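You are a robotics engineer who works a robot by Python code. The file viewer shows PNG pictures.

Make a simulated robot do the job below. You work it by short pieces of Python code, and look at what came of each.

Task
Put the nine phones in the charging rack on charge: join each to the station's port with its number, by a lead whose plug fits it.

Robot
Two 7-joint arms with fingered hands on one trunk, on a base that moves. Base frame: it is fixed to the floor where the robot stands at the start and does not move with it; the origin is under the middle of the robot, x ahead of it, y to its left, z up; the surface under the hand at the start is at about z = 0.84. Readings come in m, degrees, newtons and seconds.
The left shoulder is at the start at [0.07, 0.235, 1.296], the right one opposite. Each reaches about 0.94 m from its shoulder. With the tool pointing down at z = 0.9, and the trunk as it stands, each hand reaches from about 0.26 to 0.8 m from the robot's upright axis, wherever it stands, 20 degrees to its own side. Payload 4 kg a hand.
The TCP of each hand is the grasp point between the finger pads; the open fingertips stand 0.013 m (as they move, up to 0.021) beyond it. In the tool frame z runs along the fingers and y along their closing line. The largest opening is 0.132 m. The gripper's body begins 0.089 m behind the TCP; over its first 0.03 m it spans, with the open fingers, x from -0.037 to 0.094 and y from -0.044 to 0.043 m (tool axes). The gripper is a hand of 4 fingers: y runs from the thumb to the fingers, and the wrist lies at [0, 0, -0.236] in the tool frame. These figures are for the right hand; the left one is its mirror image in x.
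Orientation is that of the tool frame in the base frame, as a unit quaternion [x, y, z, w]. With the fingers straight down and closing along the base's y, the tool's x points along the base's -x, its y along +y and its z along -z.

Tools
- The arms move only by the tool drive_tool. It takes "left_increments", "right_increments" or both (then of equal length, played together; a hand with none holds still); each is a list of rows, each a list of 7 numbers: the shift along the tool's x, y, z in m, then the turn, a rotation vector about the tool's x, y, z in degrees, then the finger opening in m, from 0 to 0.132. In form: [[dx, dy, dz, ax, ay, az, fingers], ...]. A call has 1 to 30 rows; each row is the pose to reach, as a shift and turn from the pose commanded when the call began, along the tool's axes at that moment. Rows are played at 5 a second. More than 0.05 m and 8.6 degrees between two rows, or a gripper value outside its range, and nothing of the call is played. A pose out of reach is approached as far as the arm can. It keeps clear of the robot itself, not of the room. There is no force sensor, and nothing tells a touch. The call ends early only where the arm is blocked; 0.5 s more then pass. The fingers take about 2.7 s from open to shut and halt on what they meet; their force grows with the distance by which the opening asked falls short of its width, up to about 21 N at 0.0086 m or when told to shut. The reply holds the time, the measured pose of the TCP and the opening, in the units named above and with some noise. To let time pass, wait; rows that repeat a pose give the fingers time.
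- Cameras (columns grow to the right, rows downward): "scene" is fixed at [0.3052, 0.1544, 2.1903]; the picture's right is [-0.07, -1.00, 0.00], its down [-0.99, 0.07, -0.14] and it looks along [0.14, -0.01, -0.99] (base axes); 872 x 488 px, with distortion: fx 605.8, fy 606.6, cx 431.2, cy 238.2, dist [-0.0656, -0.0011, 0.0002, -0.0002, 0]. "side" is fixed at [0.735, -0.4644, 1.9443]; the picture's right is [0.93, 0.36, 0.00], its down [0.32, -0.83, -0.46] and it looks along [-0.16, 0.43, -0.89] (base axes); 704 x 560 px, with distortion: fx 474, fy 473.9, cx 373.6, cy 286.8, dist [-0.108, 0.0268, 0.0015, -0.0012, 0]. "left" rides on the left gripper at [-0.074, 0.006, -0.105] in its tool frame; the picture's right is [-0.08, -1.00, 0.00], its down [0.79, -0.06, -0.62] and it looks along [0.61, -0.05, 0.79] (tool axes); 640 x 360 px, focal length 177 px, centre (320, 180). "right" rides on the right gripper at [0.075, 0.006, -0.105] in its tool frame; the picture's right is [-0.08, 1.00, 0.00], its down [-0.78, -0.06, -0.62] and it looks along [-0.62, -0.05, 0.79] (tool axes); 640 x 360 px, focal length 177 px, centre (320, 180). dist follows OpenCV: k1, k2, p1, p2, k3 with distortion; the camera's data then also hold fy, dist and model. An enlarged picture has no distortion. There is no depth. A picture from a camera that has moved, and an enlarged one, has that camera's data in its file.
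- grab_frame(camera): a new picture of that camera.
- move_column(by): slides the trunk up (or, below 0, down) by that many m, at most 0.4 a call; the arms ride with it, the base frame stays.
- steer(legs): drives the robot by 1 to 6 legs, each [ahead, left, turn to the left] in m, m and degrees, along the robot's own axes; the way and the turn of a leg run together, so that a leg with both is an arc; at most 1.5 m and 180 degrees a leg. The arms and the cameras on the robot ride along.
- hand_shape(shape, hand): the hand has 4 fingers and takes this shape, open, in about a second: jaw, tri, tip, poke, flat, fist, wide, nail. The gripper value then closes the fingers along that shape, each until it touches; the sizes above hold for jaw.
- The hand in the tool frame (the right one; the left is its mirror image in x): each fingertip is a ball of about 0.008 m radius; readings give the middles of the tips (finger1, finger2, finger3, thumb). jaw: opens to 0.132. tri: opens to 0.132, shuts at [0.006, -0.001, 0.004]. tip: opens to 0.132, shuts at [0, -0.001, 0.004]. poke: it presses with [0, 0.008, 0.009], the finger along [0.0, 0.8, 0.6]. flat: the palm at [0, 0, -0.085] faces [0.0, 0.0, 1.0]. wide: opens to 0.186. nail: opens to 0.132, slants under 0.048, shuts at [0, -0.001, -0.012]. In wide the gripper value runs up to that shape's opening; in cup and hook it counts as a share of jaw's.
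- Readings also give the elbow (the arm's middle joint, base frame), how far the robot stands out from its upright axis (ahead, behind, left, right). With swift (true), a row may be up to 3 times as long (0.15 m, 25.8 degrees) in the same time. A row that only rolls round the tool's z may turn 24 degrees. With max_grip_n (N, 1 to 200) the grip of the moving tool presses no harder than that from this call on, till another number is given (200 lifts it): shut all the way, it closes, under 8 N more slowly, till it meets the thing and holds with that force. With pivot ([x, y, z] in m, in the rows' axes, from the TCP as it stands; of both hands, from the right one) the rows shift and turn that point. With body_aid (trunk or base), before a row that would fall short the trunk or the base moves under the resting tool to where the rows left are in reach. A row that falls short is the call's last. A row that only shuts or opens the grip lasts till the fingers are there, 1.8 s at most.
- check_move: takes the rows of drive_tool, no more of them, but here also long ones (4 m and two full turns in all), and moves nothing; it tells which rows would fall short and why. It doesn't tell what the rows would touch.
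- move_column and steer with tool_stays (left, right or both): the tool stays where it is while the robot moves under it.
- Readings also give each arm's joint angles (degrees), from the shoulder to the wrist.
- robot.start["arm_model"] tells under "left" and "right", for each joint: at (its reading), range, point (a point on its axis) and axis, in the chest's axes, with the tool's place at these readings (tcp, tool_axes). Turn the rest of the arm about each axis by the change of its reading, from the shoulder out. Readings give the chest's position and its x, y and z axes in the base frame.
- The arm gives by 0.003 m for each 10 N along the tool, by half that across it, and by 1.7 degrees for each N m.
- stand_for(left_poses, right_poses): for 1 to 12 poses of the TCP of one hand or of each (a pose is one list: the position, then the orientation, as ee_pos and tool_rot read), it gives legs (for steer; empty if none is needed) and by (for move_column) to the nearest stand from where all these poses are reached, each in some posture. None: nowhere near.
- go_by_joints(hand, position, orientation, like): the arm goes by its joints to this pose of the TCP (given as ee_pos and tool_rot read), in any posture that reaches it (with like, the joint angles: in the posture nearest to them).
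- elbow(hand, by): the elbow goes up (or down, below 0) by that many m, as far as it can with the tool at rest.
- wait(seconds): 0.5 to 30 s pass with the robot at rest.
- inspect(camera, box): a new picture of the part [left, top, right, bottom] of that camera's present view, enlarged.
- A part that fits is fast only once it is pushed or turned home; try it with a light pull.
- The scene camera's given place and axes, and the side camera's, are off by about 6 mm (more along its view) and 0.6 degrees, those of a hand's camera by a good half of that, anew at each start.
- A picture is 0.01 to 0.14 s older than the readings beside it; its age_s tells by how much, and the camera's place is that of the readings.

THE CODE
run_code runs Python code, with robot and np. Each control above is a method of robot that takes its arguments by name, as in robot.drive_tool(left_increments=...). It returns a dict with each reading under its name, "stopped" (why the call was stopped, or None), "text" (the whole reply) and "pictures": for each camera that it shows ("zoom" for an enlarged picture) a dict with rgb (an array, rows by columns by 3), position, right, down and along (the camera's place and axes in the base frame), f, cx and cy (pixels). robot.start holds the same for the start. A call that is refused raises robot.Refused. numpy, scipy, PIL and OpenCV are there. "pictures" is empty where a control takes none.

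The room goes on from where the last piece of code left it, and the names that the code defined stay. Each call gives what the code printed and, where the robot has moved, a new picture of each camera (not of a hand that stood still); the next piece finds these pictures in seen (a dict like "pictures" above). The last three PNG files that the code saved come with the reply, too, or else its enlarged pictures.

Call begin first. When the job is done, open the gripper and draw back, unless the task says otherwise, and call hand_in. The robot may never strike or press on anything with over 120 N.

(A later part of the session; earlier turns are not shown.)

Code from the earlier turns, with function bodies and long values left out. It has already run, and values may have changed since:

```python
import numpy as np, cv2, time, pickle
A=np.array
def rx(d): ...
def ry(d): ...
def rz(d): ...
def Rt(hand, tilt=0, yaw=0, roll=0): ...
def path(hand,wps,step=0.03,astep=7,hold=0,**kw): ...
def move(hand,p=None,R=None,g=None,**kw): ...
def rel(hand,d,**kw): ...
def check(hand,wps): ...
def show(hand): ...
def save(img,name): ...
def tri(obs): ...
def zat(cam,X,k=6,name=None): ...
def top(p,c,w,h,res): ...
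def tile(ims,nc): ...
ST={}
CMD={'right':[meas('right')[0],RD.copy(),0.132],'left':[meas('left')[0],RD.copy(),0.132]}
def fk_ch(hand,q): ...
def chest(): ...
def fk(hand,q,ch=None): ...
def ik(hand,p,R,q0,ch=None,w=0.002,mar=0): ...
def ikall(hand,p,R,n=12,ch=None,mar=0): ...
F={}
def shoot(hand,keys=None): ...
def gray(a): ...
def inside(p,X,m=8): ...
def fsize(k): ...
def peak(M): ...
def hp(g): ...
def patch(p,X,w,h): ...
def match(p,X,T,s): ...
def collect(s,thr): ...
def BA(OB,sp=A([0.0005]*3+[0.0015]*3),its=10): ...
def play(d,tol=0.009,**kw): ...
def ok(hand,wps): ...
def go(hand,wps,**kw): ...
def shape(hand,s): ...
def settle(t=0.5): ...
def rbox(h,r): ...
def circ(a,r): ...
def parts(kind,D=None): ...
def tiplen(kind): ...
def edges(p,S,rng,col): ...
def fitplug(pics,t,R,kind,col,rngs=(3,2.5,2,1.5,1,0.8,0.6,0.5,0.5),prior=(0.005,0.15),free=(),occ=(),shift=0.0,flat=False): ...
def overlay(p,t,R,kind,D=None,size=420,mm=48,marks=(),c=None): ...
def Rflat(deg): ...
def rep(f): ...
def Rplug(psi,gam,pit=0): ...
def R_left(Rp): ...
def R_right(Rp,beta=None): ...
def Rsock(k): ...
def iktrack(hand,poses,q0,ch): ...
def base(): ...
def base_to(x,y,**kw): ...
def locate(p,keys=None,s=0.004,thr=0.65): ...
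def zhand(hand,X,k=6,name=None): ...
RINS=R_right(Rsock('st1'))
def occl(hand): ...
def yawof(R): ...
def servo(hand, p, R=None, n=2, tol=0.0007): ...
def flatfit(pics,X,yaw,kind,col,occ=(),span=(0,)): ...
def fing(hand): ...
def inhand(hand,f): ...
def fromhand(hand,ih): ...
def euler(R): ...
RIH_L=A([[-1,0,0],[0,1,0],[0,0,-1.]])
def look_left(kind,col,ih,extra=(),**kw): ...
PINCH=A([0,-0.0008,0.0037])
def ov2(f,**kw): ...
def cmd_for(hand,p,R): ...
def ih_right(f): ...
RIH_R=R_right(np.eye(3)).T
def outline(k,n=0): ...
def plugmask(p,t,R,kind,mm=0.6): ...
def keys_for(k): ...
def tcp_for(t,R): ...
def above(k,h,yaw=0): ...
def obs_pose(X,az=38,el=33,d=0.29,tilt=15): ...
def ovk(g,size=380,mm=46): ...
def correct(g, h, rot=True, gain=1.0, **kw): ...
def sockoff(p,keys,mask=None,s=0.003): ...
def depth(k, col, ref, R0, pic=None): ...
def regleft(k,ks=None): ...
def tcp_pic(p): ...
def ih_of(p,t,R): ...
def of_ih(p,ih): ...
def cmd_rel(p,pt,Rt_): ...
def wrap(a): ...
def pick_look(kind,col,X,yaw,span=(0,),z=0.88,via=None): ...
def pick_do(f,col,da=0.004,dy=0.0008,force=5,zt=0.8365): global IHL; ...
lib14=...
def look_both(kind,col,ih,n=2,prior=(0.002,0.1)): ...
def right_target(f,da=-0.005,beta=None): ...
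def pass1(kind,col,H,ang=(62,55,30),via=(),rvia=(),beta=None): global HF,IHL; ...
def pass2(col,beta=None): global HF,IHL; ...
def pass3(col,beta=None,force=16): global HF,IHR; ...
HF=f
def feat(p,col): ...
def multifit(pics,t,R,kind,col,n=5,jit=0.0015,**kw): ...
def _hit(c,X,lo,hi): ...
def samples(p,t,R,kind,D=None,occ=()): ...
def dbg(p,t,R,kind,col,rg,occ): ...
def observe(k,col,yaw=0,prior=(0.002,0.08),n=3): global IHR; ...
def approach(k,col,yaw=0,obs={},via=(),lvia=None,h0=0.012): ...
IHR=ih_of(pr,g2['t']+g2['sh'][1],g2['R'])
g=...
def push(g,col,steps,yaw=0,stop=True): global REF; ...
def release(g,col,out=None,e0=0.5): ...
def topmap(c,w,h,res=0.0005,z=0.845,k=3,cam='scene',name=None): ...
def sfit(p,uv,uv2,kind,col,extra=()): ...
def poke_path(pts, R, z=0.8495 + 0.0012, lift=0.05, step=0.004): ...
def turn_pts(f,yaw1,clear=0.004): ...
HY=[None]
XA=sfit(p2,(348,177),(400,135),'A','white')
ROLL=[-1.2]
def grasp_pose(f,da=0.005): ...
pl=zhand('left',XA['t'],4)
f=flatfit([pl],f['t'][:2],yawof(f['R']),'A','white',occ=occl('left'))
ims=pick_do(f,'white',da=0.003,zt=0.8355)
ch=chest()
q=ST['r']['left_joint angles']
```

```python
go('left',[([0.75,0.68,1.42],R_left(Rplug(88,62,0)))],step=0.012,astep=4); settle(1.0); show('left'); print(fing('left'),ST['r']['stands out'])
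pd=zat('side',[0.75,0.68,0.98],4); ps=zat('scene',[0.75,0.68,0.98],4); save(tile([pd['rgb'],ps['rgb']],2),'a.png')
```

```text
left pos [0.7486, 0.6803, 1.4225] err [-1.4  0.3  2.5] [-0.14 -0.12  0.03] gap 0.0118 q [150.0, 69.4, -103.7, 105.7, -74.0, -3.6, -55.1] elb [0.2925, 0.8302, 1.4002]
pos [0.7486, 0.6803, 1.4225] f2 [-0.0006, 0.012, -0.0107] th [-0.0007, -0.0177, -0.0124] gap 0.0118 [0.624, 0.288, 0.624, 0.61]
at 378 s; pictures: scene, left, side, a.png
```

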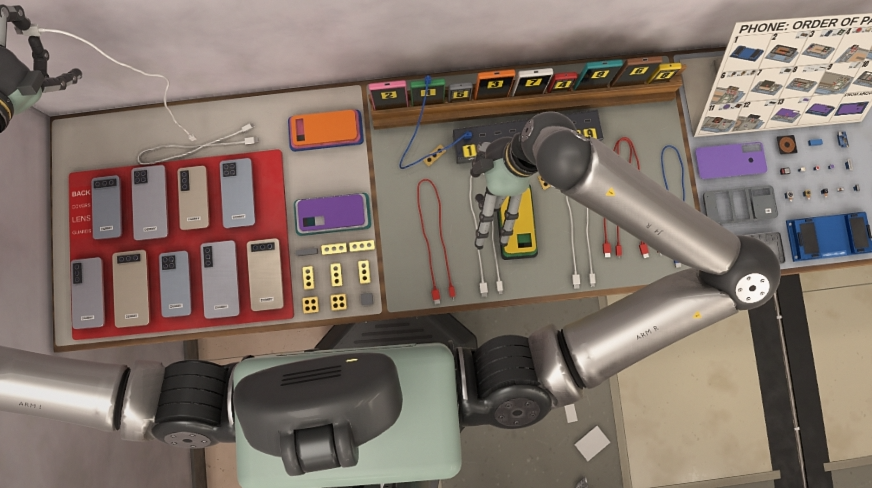

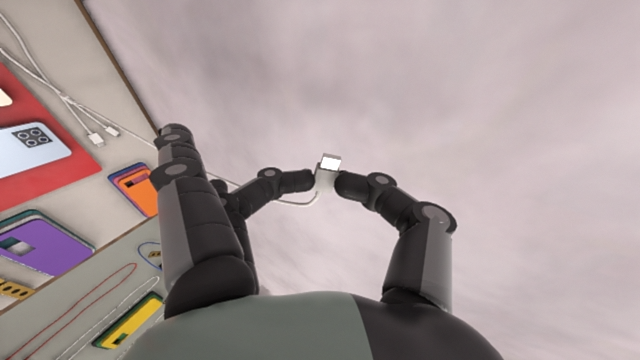

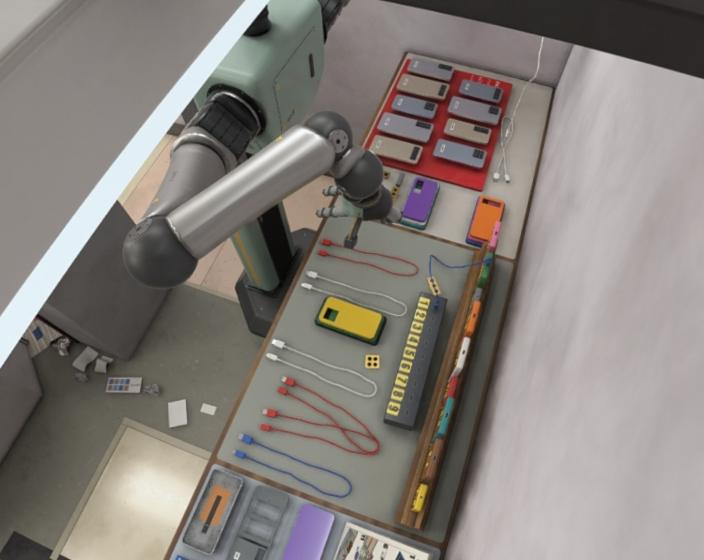

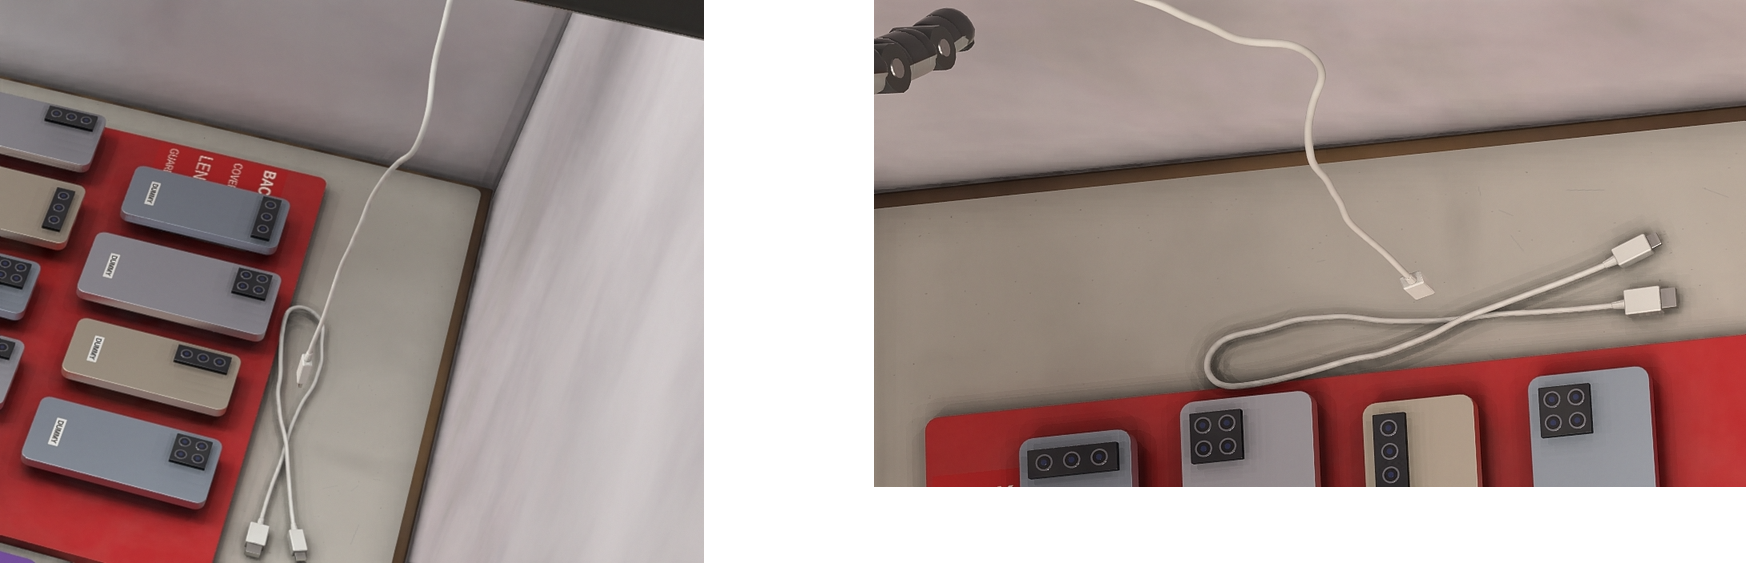

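```python
print(tri([(pd,(302,370)),(ps,(544,287))]))
go('left',[([0.62,0.52,1.42],R_left(Rplug(72,58,20)))],step=0.016,astep=4); show('left')
base_to(0.0,0.10)
go('left',[([0.48,0.225,1.41],R_left(Rplug(62,55,30)))],step=0.012,astep=4); settle(1.0); show('left'); print(fing('left'))
pd=zat('side',[0.47,0.2,0.93],4); ps=zat('scene',[0.47,0.2,0.93],4); save(tile([pd['rgb'],ps['rgb']],2),'a.png')
```

```text
(array([0.7411, 0.6467, 0.928 ]), [0.22, 0.22])
left pos [0.6155, 0.5188, 1.4211] err [-4.5 -1.2  1.1] [ 0.23  0.09 -0.1 ] gap 0.0117 q [153.3, 73.5, -91.5, 125.0, -71.9, 20.1, -27.2] elb [0.2669, 0.8396, 1.3895]
base [ 0.003   0.1043 -0.2   ] [0.502, 0.288, 0.632, 0.61]
left pos [0.4801, 0.2245, 1.411] err [ 0.1 -0.5  1. ] [ 0.24 -0.16 -0.01] gap 0.0114 q [144.8, 65.2, -90.6, 125.5, -55.5, 21.4, -14.8] elb [0.1722, 0.6421, 1.4134]
pos [0.4801, 0.2245, 1.411] f2 [-0.0006, 0.012, -0.0107] th [-0.0007, -0.0177, -0.0124] gap 0.0114
at 389 s; pictures: scene, right, left, side, a.png
```

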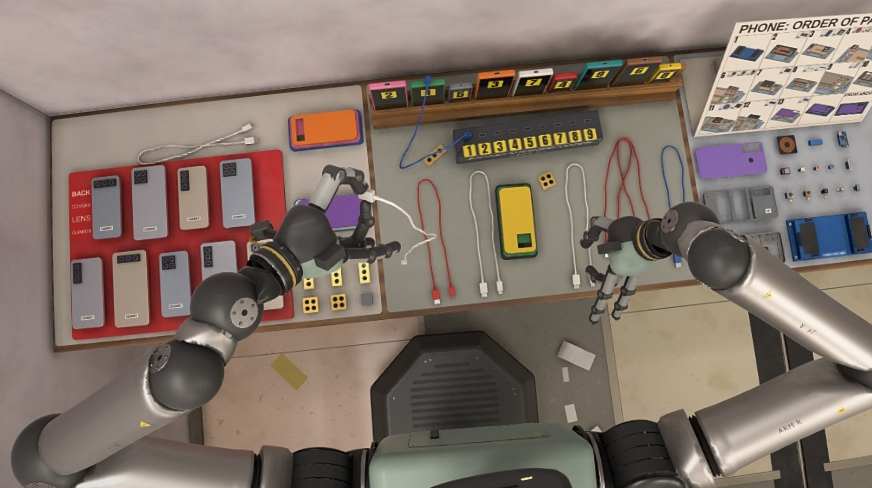

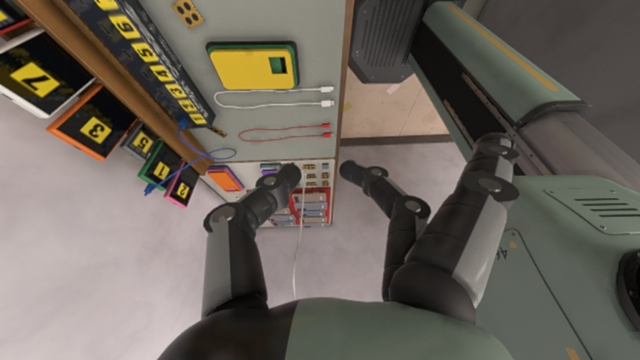

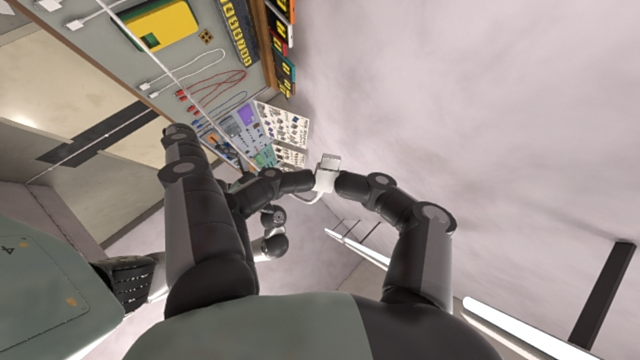

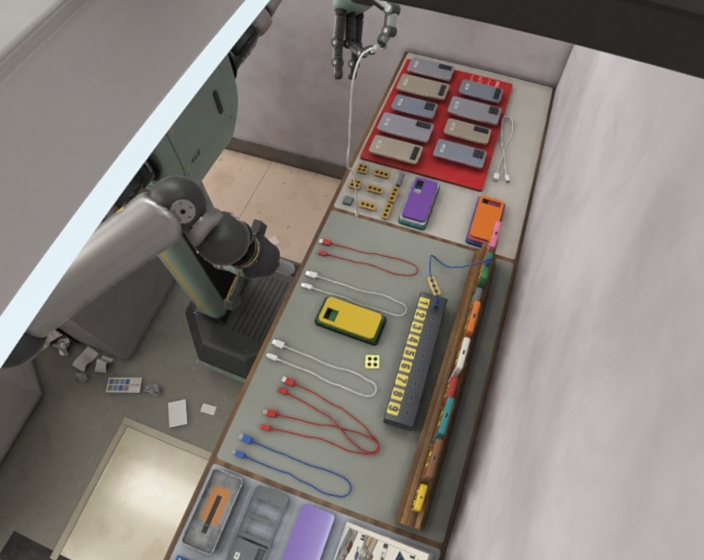

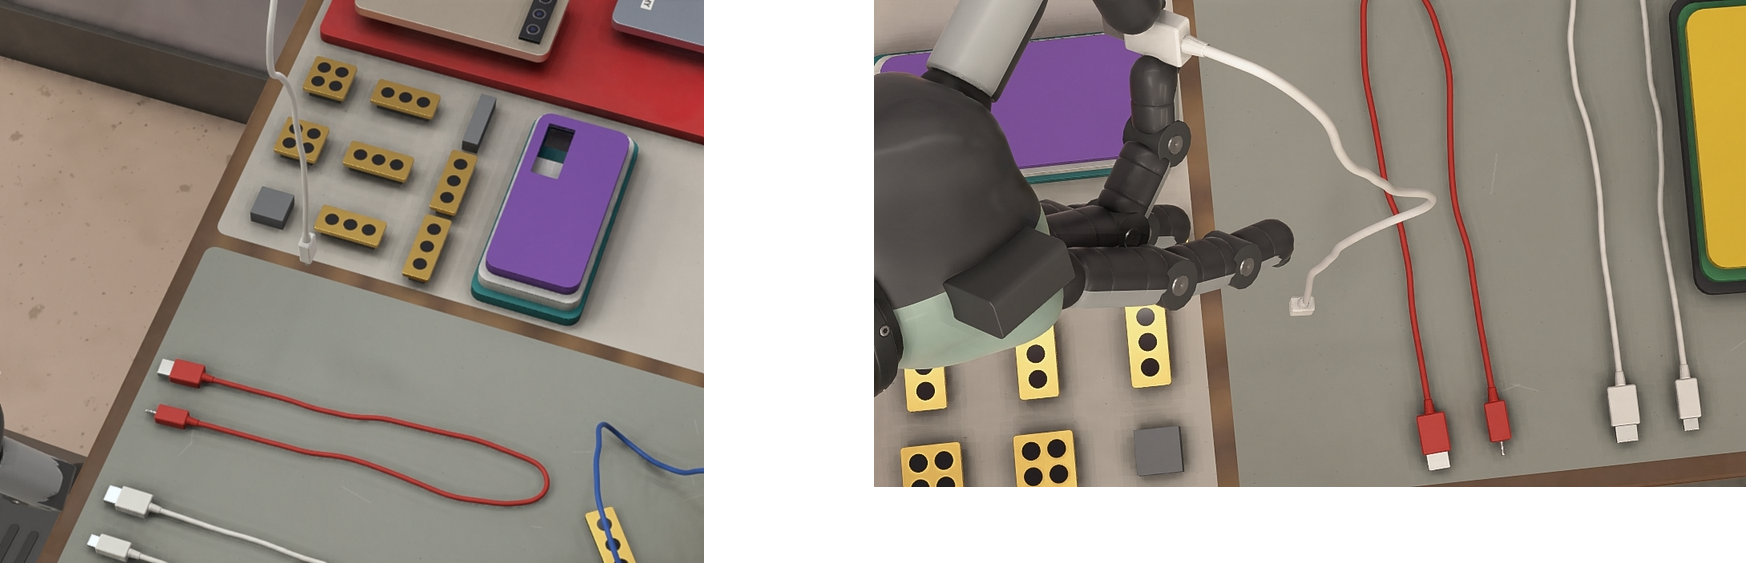

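```python
go('left',[([0.485,0.222,1.358],None),([0.52,0.222,1.335],None),([0.575,0.22,1.27],None),([0.62,0.21,1.16],None)],step=0.010); print(fing('left'))
base_to(0.10,0.10,tool_stays='left'); show('left'); show('right')
ims=pass1('A','white',[0.62,0.20,1.14],rvia=[([0.60,-0.02,1.17],RINS)])
save(tile([tile(ims,2),zat('scene',[0.53,0.17,0.86],4)['rgb']],1),'a.png')
```

```text
pos [0.6196, 0.2112, 1.1615] f2 [-0.0006, 0.012, -0.0107] th [0.0002, -0.0177, -0.0137] gap 0.0108
base [0.0991 0.1005 0.    ] [0.552, 0.288, 0.628, 0.61]
left pos [0.6188, 0.2117, 1.161] err [0. 0. 0.] [0. 0. 0.] gap 0.0108 q [116.8, 72.2, -108.6, 138.2, -31.7, -9.6, -37.0] elb [0.2915, 0.6555, 1.3223]
right pos [0.4961, -0.1233, 1.1613] err [0. 0. 0.] [0. 0. 0.] gap 0.0297 q [136.1, 64.7, -107.3, 127.1, -78.6, 40.1, -25.2] elb [0.2962, -0.4384, 1.3909]
pos [0.6217, 0.199, 1.1411] f2 [0.0003, 0.0112, -0.0094] th [0.0003, -0.0169, -0.0114] gap 0.0087
good 38/142 rms 0.10 sd [0.59 0.84 0.71 1.34 0.74 0.6 ] [ 2.0948 -2.9563 -9.9105] [ 15.4 -18.8  -9.9] [-0.4698 -0.1257  0.0907]
at 409 s; pictures: scene, right, left, side, a.png
```

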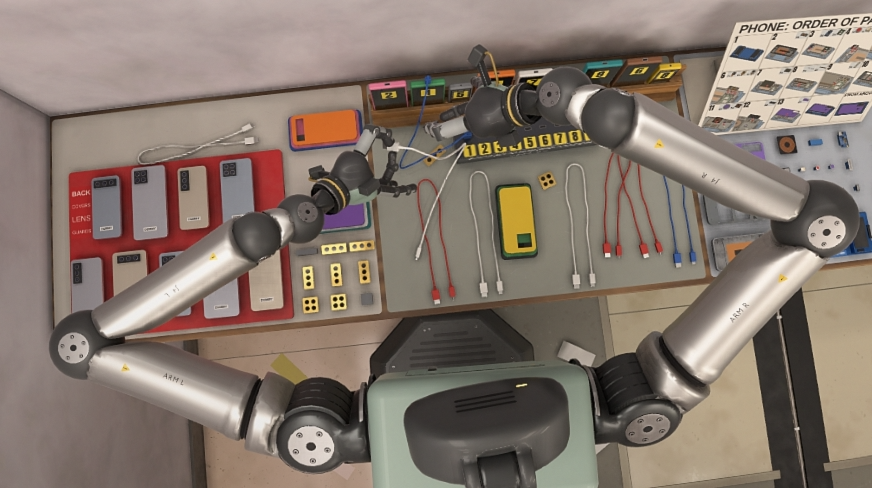

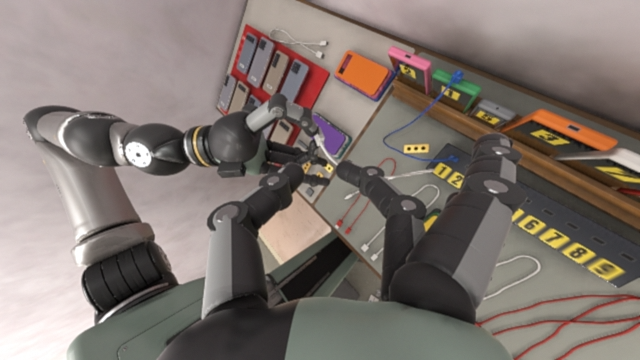

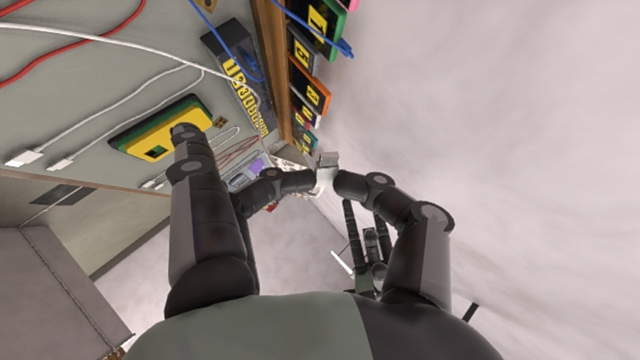

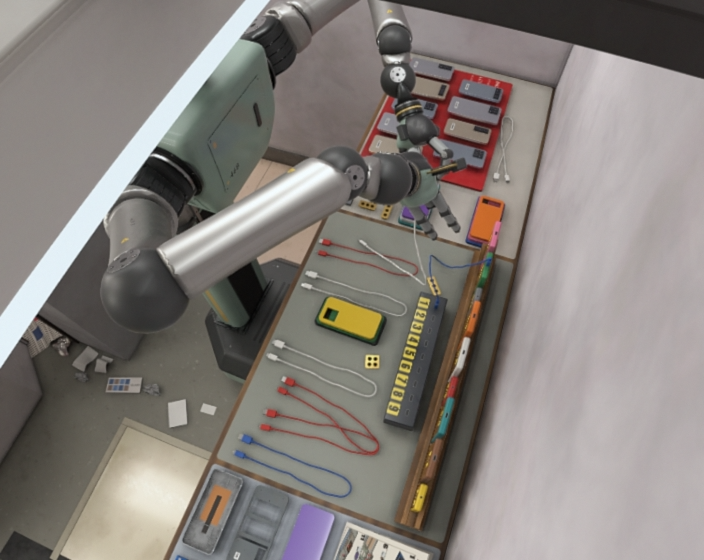

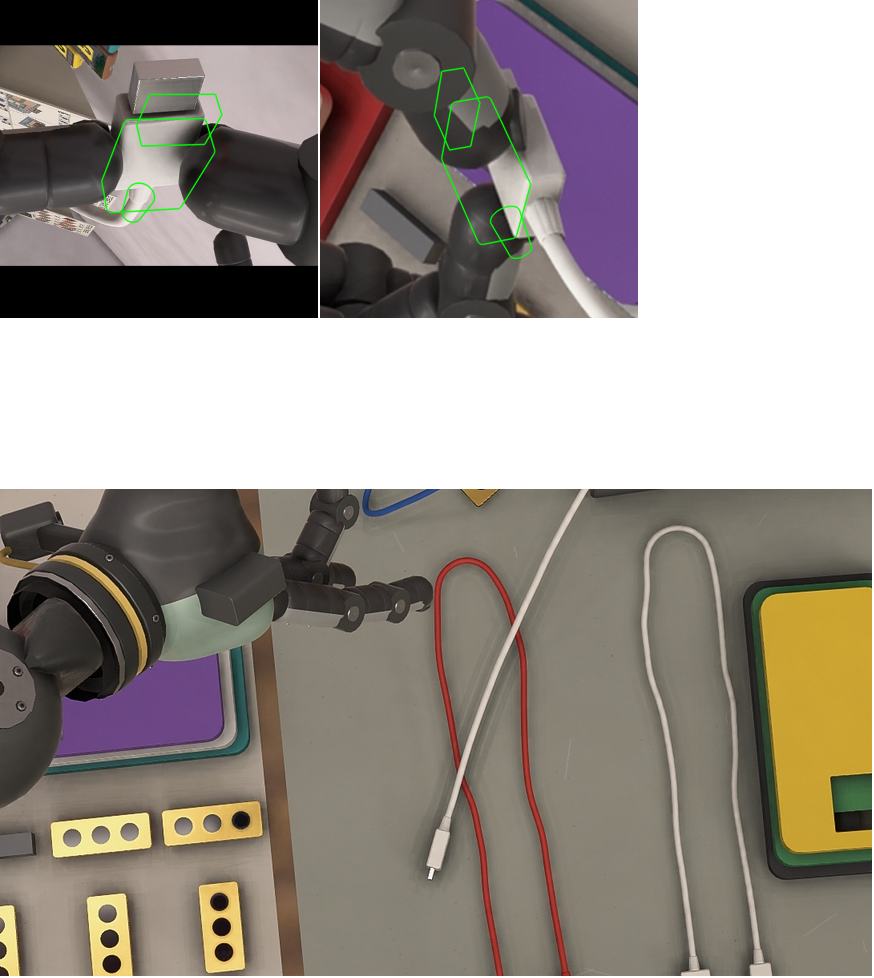

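```python
lib23=r'''
def global_left(pl,kind,col,oc,n=14):
    rs=np.random.RandomState(0); best=None
    starts=[(z,p) for z in(-7,-4,-1) for p in(0,-12,-24)]
    for z,pt in starts:
        ih=(A([0.0035,-0.002,z/1000]),RIH_L@ry(pt)@rx(4)); t,R=of_ih(pl,ih)
        f=fitplug([pl],t,R,kind,col,occ=oc,prior=(0.002,0.12),rngs=(3,2.5,2,1.5,1,0.6,0.5))
        if best is None or f['score']>best['score']: best=f
    return multifit([pl],best['t'],best['R'],kind,col,n=2,occ=oc,prior=(0.002,0.12))
def look_both(kind,col,ih,n=2,prior=(0.002,0.1),pics=None):
    t,R=fromhand('left',ih); pl,pr=pics or (zhand('left',t,6),zhand('right',t,6)); oc=np.r_[occl('left'),occl('right')]
    t,R=of_ih(pl,ih)
    f=multifit([pl],t,R,kind,col,n=2,occ=oc,prior=(0.002,0.15))
    if f['good']<0.7*f['n']:
        g=global_left(pl,kind,col,oc)
        if g['score']>f['score']: f=g
    f=multifit([pl,pr],f['t'],f['R'],kind,col,n=n,occ=oc,shift=0.0008,prior=prior)
    f['pics']=(pl,pr); return f
'''
open('lib23.py','w').write(lib23); exec(lib23)
f=look_both('A','white',(A([0.003,-0.002,0.0]),RIH_L@rx(5)@ry(-15)@rz(-2)),pics=HF['pics'],n=3)
IHL=ih_of(f['pics'][0],f['t']+f['sh'][0],f['R']); print(rep(f),IHL[0]*1000,euler(RIH_L.T@IHL[1]),(f['sh'][1]-f['sh'][0])*1000); HF=f
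save(tile(ov2(f,size=400,mm=50),2),'a.png')
```

```text
good 119/138 rms 0.04 sd [0.56 0.62 0.64 0.37 0.24 0.34] [ 0.9371 -2.5581 -2.8792] [ 13.6 -14.1  -3.2] [-0.3765 -0.4971 -0.0571]
at 409 s; pictures: a.png
```

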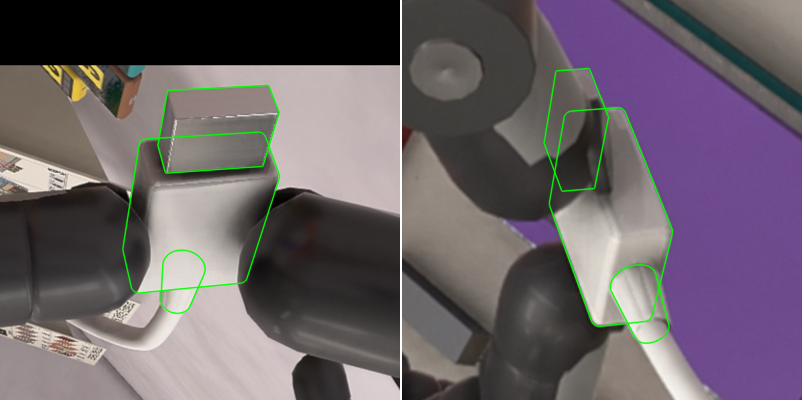

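```python
DA=[-0.005]
def right_target(f,da=None,beta=None):
    RR=R_right(f['R'],beta); t=f['t']+f['sh'][1]
    return cmd_rel(f['pics'][1],t+f['R'][:,0]*DA[0]-RR@PINCH,RR)
lib14b=lib14[lib14.index('def pass3'):].replace('>0.011','>0.014'); exec(lib14b)
DA[0]=-0.0062
ims=pass2('white')
if HF['good']>0.7*HF['n']: ims+=pass3('white')
DA[0]=-0.005
save(tile(ims,2),'a.png')
```

```text
good 152/185 rms 0.06 sd [0.57 0.62 0.59 0.3  0.19 0.26] [ 0.8414 -2.6413 -2.993 ] [ 13.6 -14.1  -2.9] [ 0.4568 -0.4994 -0.4775]
to go [-0.066   0.6928 22.2576] [ 0.2454 -0.3575  0.0787]
pos [0.6197, 0.1901, 1.1469] f2 [0.0002, 0.0079, 0.0051] th [0.0, -0.0109, 0.004] gap 0.0018
Traceback (most recent call last):
  File "code77", line 8, in <module>
    if HF['good']>0.7*HF['n']: ims+=pass3('white')
                                    ~~~~~^^^^^^^^^
RuntimeError: bad grip
at 414 s; pictures: scene, right, side, 740_zoom.png, 741_zoom.png
```

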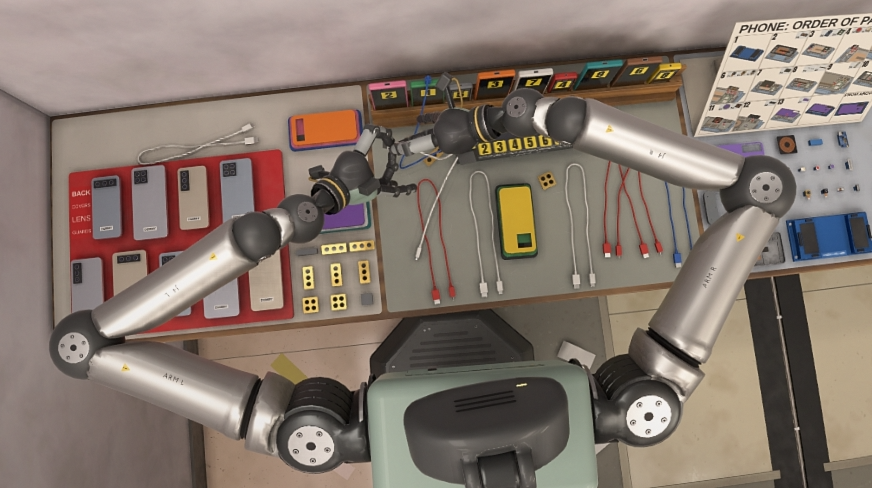

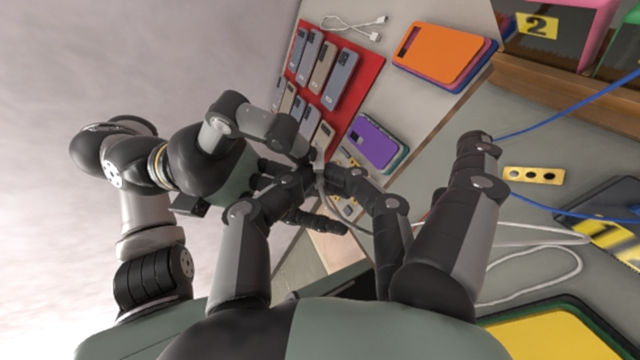

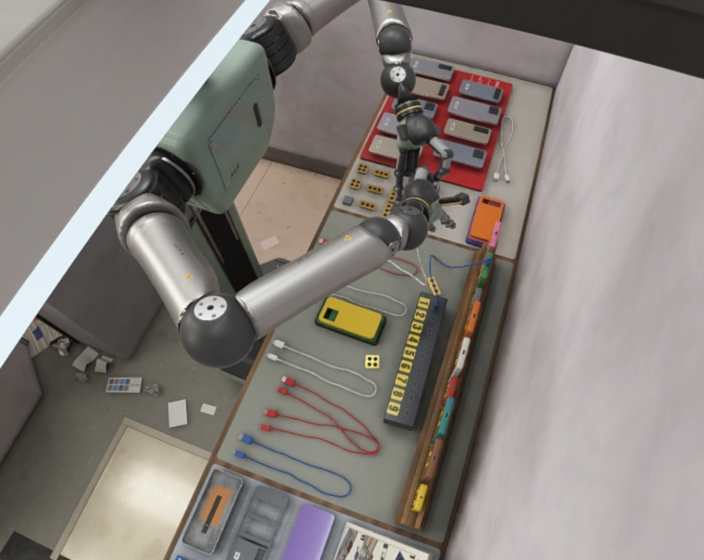

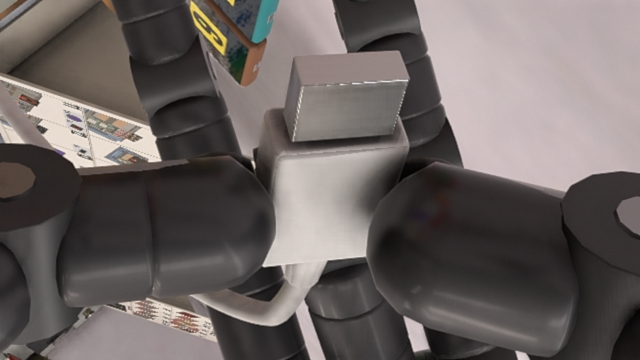

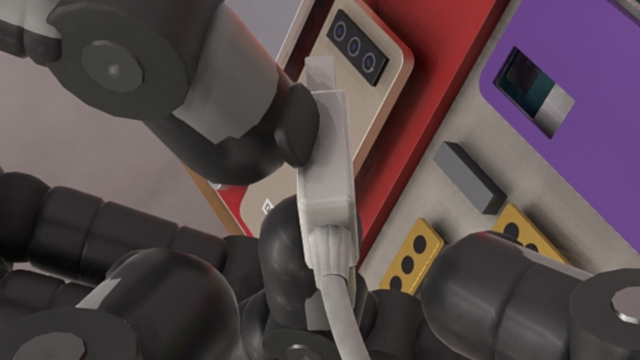

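```python
lib24=r'''
def tipdist(hand):
    T=A(ST['r'][hand+'_fingertips']); return T[1,1]-T[3,1]
def pass3a(col,beta=None,force=16):
    pc,Rc_=right_target(HF,beta=beta)
    move('right',pc,Rc_,step=0.008)
    move('right',g=0.0,hold=2,max_grip_n=force); print(fing('right'))
    if not 0.0155<tipdist('right')<0.026: raise RuntimeError('bad grip')
def pass3b(col):
    global IHR,HF
    f=HF; kind=f['kind']
    move('left',g=0.034,hold=1)
    a_=f['R'][:,0]; n_=f['R'][:,2]
    go('left',[(CMD['left'][0]+a_*0.035,None),(CMD['left'][0]+a_*0.05+n_*0.02,None)],step=0.012); print(fing('right'))
    pl=zhand('left',f['t'],6); pr=zhand('right',f['t'],6); oc=np.r_[occl('left'),occl('right')]
    t,R=of_ih(pr,(A([0.0017,0.0003,0.0086]),RIH_R@rx(4)@ry(-2)))
    g=multifit([pl,pr],t,R,kind,col,n=4,occ=oc,shift=0.001,prior=(0.003,0.15)); g['pics']=(pl,pr)
    IHR=ih_of(pr,g['t']+g['sh'][1],g['R']); print('right holds',rep(g),IHR[0]*1000,euler(RIH_R.T@IHR[1])); HF=g
    return ov2(g,size=318,mm=50)
def pass3(col,beta=None):
    pass3a(col,beta); return pass3b(col)
'''
open('lib24.py','w').write(lib24); exec(lib24); DA[0]=-0.005
ims=pass3b('white'); save(tile(ims,2),'a.png')
```

```text
pos [0.6199, 0.1904, 1.1471] f2 [0.0002, 0.0079, 0.0051] th [0.0, -0.0109, 0.004] gap 0.0018
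right holds good 131/171 rms 0.08 sd [0.73 0.89 0.77 0.42 0.27 0.24] [ 3.3314 -1.0616  9.1334] [ 4.1 -1.9 -1.5]
at 417 s; pictures: scene, left, side, a.png
```

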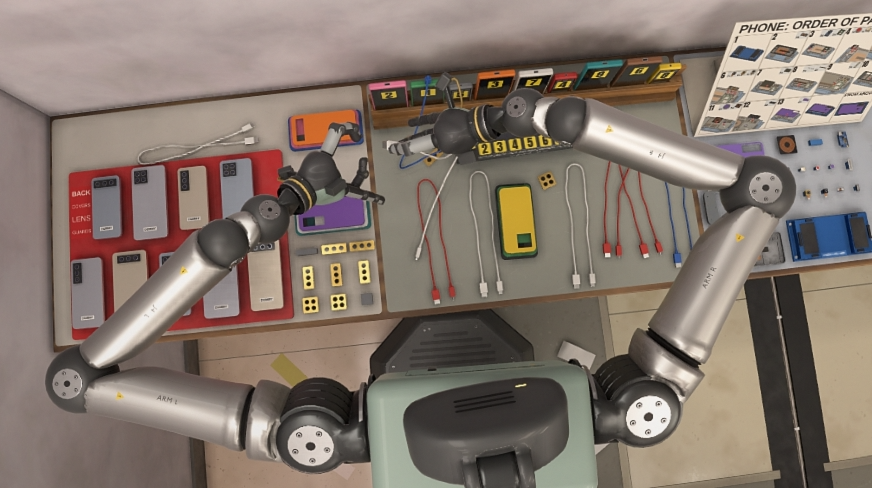

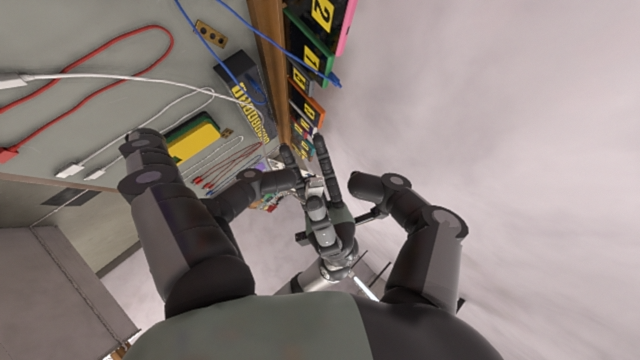

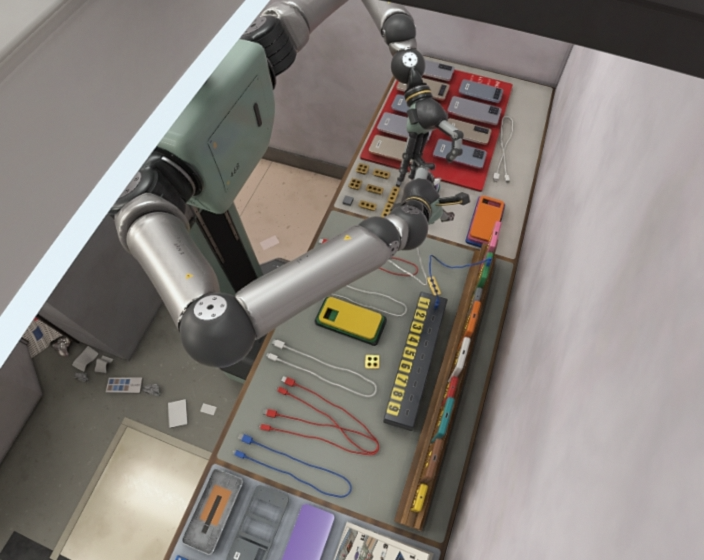

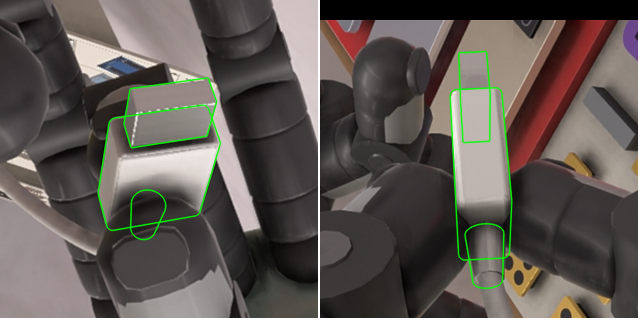

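```python
lib25=r'''
def align(g,col,yaw=0,hs=(0.007,0.003,0.0016,0.0014,0.0014),tol=0.3):
    k=g['k']
    for i,h in enumerate(hs):
        if g['good']<0.55*g['n'] or g['gapray']>0.6 or min(g['cs'])<0.12: print('doubtful fit'); return g,False
        if i>=2 and -g['d'][0]<2.6 and max(abs(g['d'][1]),abs(g['d'][2]))<tol: return g,True
        correct(g,h,rot=(i<1 or (i==1 and abs(g['ang']).max()>2.0)),step=0.004); settle(); g=observe(k,col,yaw)
    return g,max(abs(g['d'][1]),abs(g['d'][2]))<tol+0.15
'''
open('lib25.py','w').write(lib25); exec(lib25)
g=approach('st2','white',obs=dict(az=35,el=33,d=0.30)); ims=ovk(g)
g,okk=align(g,'white'); print(okk); ims+=ovk(g,mm=40)
save(tile(ims,2),'a.png')
```

```text
pos [0.7107, 0.0136, 0.9453] f2 [0.0002, 0.0079, 0.0051] th [0.0, -0.0109, 0.004] gap 0.0018
left left hand would fall short: row 1 (row 1: joint 4 at its end (1 is at the shoulder); short by 0.148 m and 67.0 degrees; another posture of the arm reaches the last pose; with body_aid the robot looks for a place from which the rows are in reach)
Traceback (most recent call last):
  File "code79", line 11, in <module>
    g=approach('st2','white',obs=dict(az=35,el=33,d=0.30)); ims=ovk(g)
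RuntimeError: out of reach
at 428 s; pictures: scene, right, left, side
```

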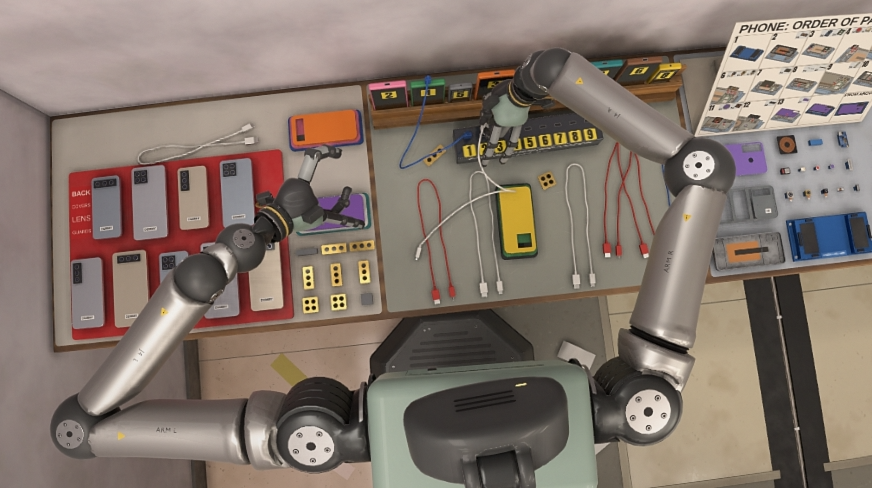

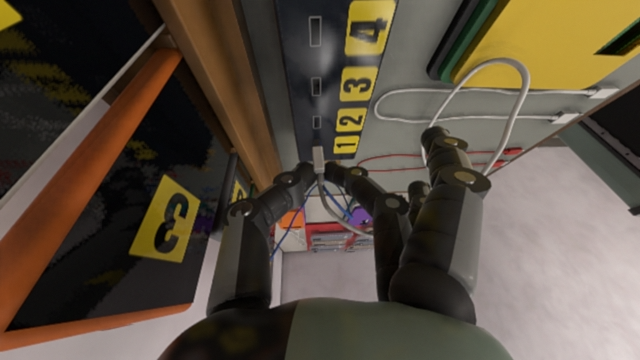

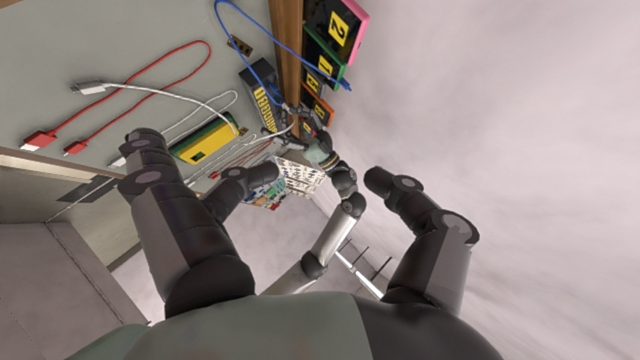

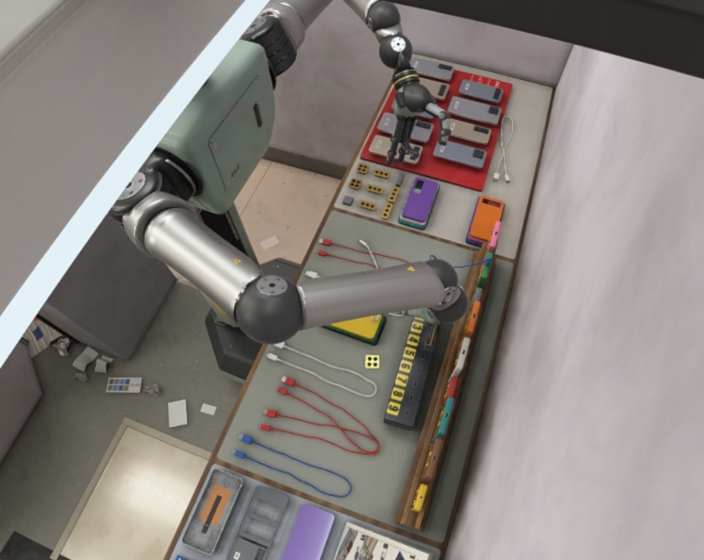

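```python
show('left'); print(ST['r']['chest position'])
lib26=r'''
def left_to(po,Ro,pre=None):
    p0=CMD['left'][0]; pre=po+[-0.03,0.05,0.06] if pre is None else A(pre)
    opts=[[],[((p0+pre)/2+[0.02,0,0],Rt('left',0,-100))],[(p0+[0.0,-0.03,-0.03],Rt('left',0,-110)),(pre+[0,0.02,0.03],Rt('left',0,-60))],[(p0+[0.04,0,0],Rt('left',-5,-110)),(pre+[0,0.02,0.03],Rt('left',0,-50))]]
    for o in opts:
        w=o+[(pre,Ro),(po,Ro)]
        if 'every row' in check('left',w).split('\n')[0]: return path('left',w)
    raise RuntimeError('no way for left')
def approach(k,col,yaw=0,obs={},via=(),h0=0.012,right=True):
    po,Ro=obs_pose(F[k]+[0,0,0.015],**obs)
    if right:
        go('left',[(CMD['left'][0]+[-0.015,0.04,0.0],None,0.06)])
        pt,Rtg=tcp_for(*above(k,0.03,yaw)); hi=A([pt[0],pt[1],max(pt[2]+0.02,1.09)])
        go('right',list(via)+[(hi+[-0.06,0.02,0.03],Rtg),(hi,Rtg),(pt,Rtg)],step=0.015,astep=5); print(fing('right'))
    left_to(po,Ro)
    rel('right',[0,0,h0-0.03],step=0.01); settle()
    return observe(k,col,yaw,prior=(0.002,0.15),n=5)
'''
open('lib26.py','w').write(lib26); exec(lib26)
g=approach('st2','white',obs=dict(az=35,el=33,d=0.30),right=False); ims=ovk(g)
g,okk=align(g,'white'); print(okk); ims+=ovk(g,mm=40)
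save(tile(ims,2),'a.png')
```

```text
left pos [0.5827, 0.2931, 1.1387] err [-1.5 -0.6  0. ] [ 0.12 -0.03  0.08] gap 0.0587 q [114.1, 92.3, -106.6, 141.4, -35.2, 0.9, -49.7] elb [0.186, 0.6852, 1.2697]
[0.1022, 0.1007, 1.2699]
st2 h 9.22 w -0.53 n 1.87 | ang [-1.8 -1.1 -0.2] | 179/214 ray 0.05 sock [0.96 0.53] off [ 0.2 -1.6] [-1.   1.6] | ih [ 3.1 -0.9  9.7] [ 1.9 -2.8 -1.8]
st2 h 7.16 w 0.45 n 0.62 | ang [-0.1 -0.1 -0.1] | 188/217 ray 0.01 sock [0.95 0.45] off [ 0.3 -1.6] [-0.6  0.3] | ih [ 2.9 -1.  10.2] [ 2.  -2.9 -1.9]
st2 h 2.88 w 0.29 n -0.72 | ang [ 0.2  0.  -0.1] | 180/216 ray 0.05 sock [0.7  0.44] off [ 0.3 -1.7] [-0.4 -0. ] | ih [ 3.1 -1.   9.7] [ 2.8 -2.8 -1.9]
st2 h 1.56 w -0.33 n -0.00 | ang [-0.2  0.1 -0. ] | 172/215 ray 0.10 sock [0.69 0.21] off [ 0.3 -1.7] [-0.6 -0.1] | ih [ 3.2 -0.9  9.5] [ 2.1 -2.7 -1.8]
st2 h 1.57 w -0.35 n 0.07 | ang [-0.3  0.1  0. ] | 174/210 ray 0.07 sock [0.68 0.21] off [ 0.3 -1.7] [-0.8 -0.3] | ih [ 3.3 -0.9  9.4] [ 1.9 -2.6 -1.6]
st2 h 1.58 w -0.34 n 0.05 | ang [-0.4  0.1  0.1] | 173/211 ray 0.07 sock [0.69 0.21] off [ 0.3 -1.7] [-0.8 -0.3] | ih [ 3.3 -0.9  9.4] [ 1.9 -2.6 -1.6]
True
at 440 s; pictures: scene, right, left, side, a.png
```

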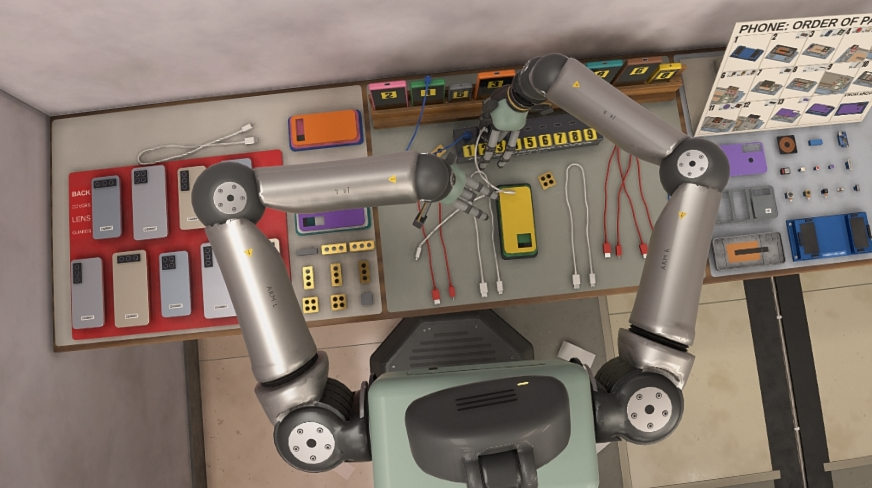

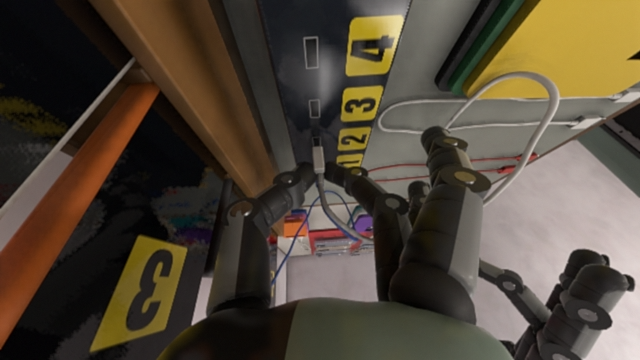

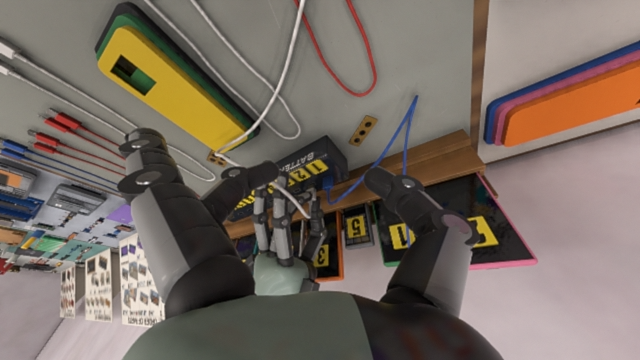

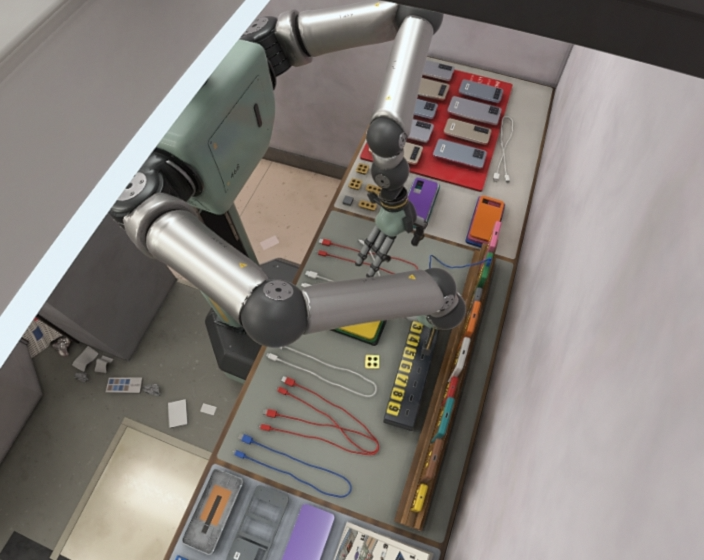

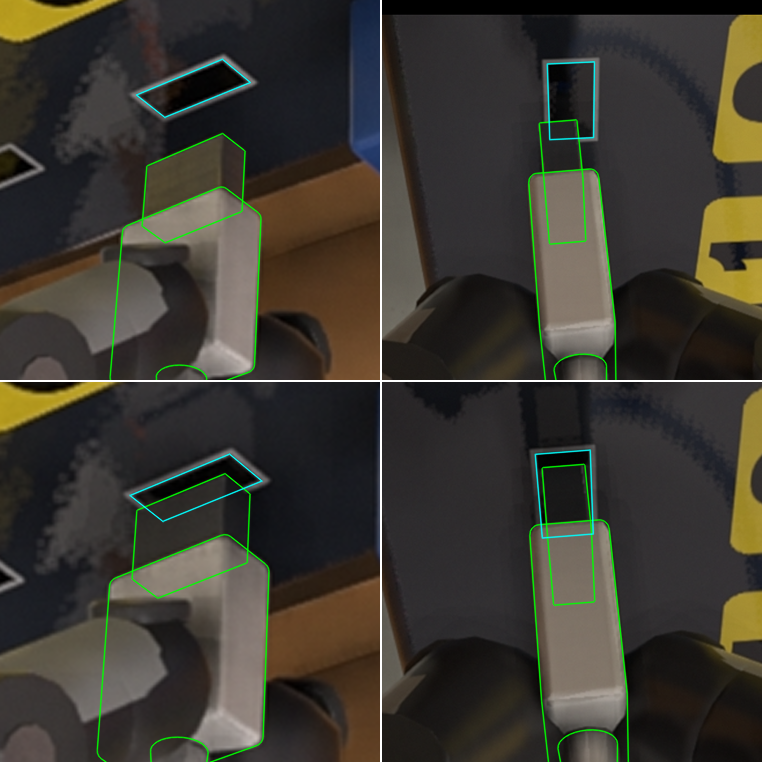

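```python
rel('right',[0,-0.0003,0])
fs_=push(g,'white',[0.004,0.004,0.004,0.003,0.002,0.002])
save(tile([ovk(f,mm=42,size=300)[0] for f in fs_],3),'a.png')
```

```text
st2 depth 1.32 of 9.0 miss 0.17 ang [-0.2 -0.8 -0.2] 67/81 | cmd z 0.9175 err [-0.3 -0.6  0.5] gap 0.0017
st2 depth 2.80 of 9.0 miss 0.24 ang [-0.4 -0.6 -0.1] 67/81 | cmd z 0.9135 err [0.5 0.1 2.4] gap 0.0022
st2 depth 4.29 of 9.0 miss 0.18 ang [-0.2 -1.2 -0.1] 70/81 | cmd z 0.9095 err [ 0.6 -1.1  4.9] gap 0.0021
st2 depth 5.65 of 9.0 miss 0.25 ang [-0.8  0.2  0.6] 57/74 | cmd z 0.9065 err [-0.5 -0.1  4.5] gap 0.0023
st2 depth 9.18 of 9.0 miss 0.07 ang [-0.6 -0.   0.7] 57/73 | cmd z 0.9045 err [ 0.3 -0.3  2.2] gap 0.0023
st2 depth 9.52 of 9.0 miss 0.34 ang [-0.4 -0.5 -0.8] 61/74 | cmd z 0.9025 err [ 0.8 -0.2  3.8] gap 0.0025
at 445 s; pictures: scene, right, side, a.png
```

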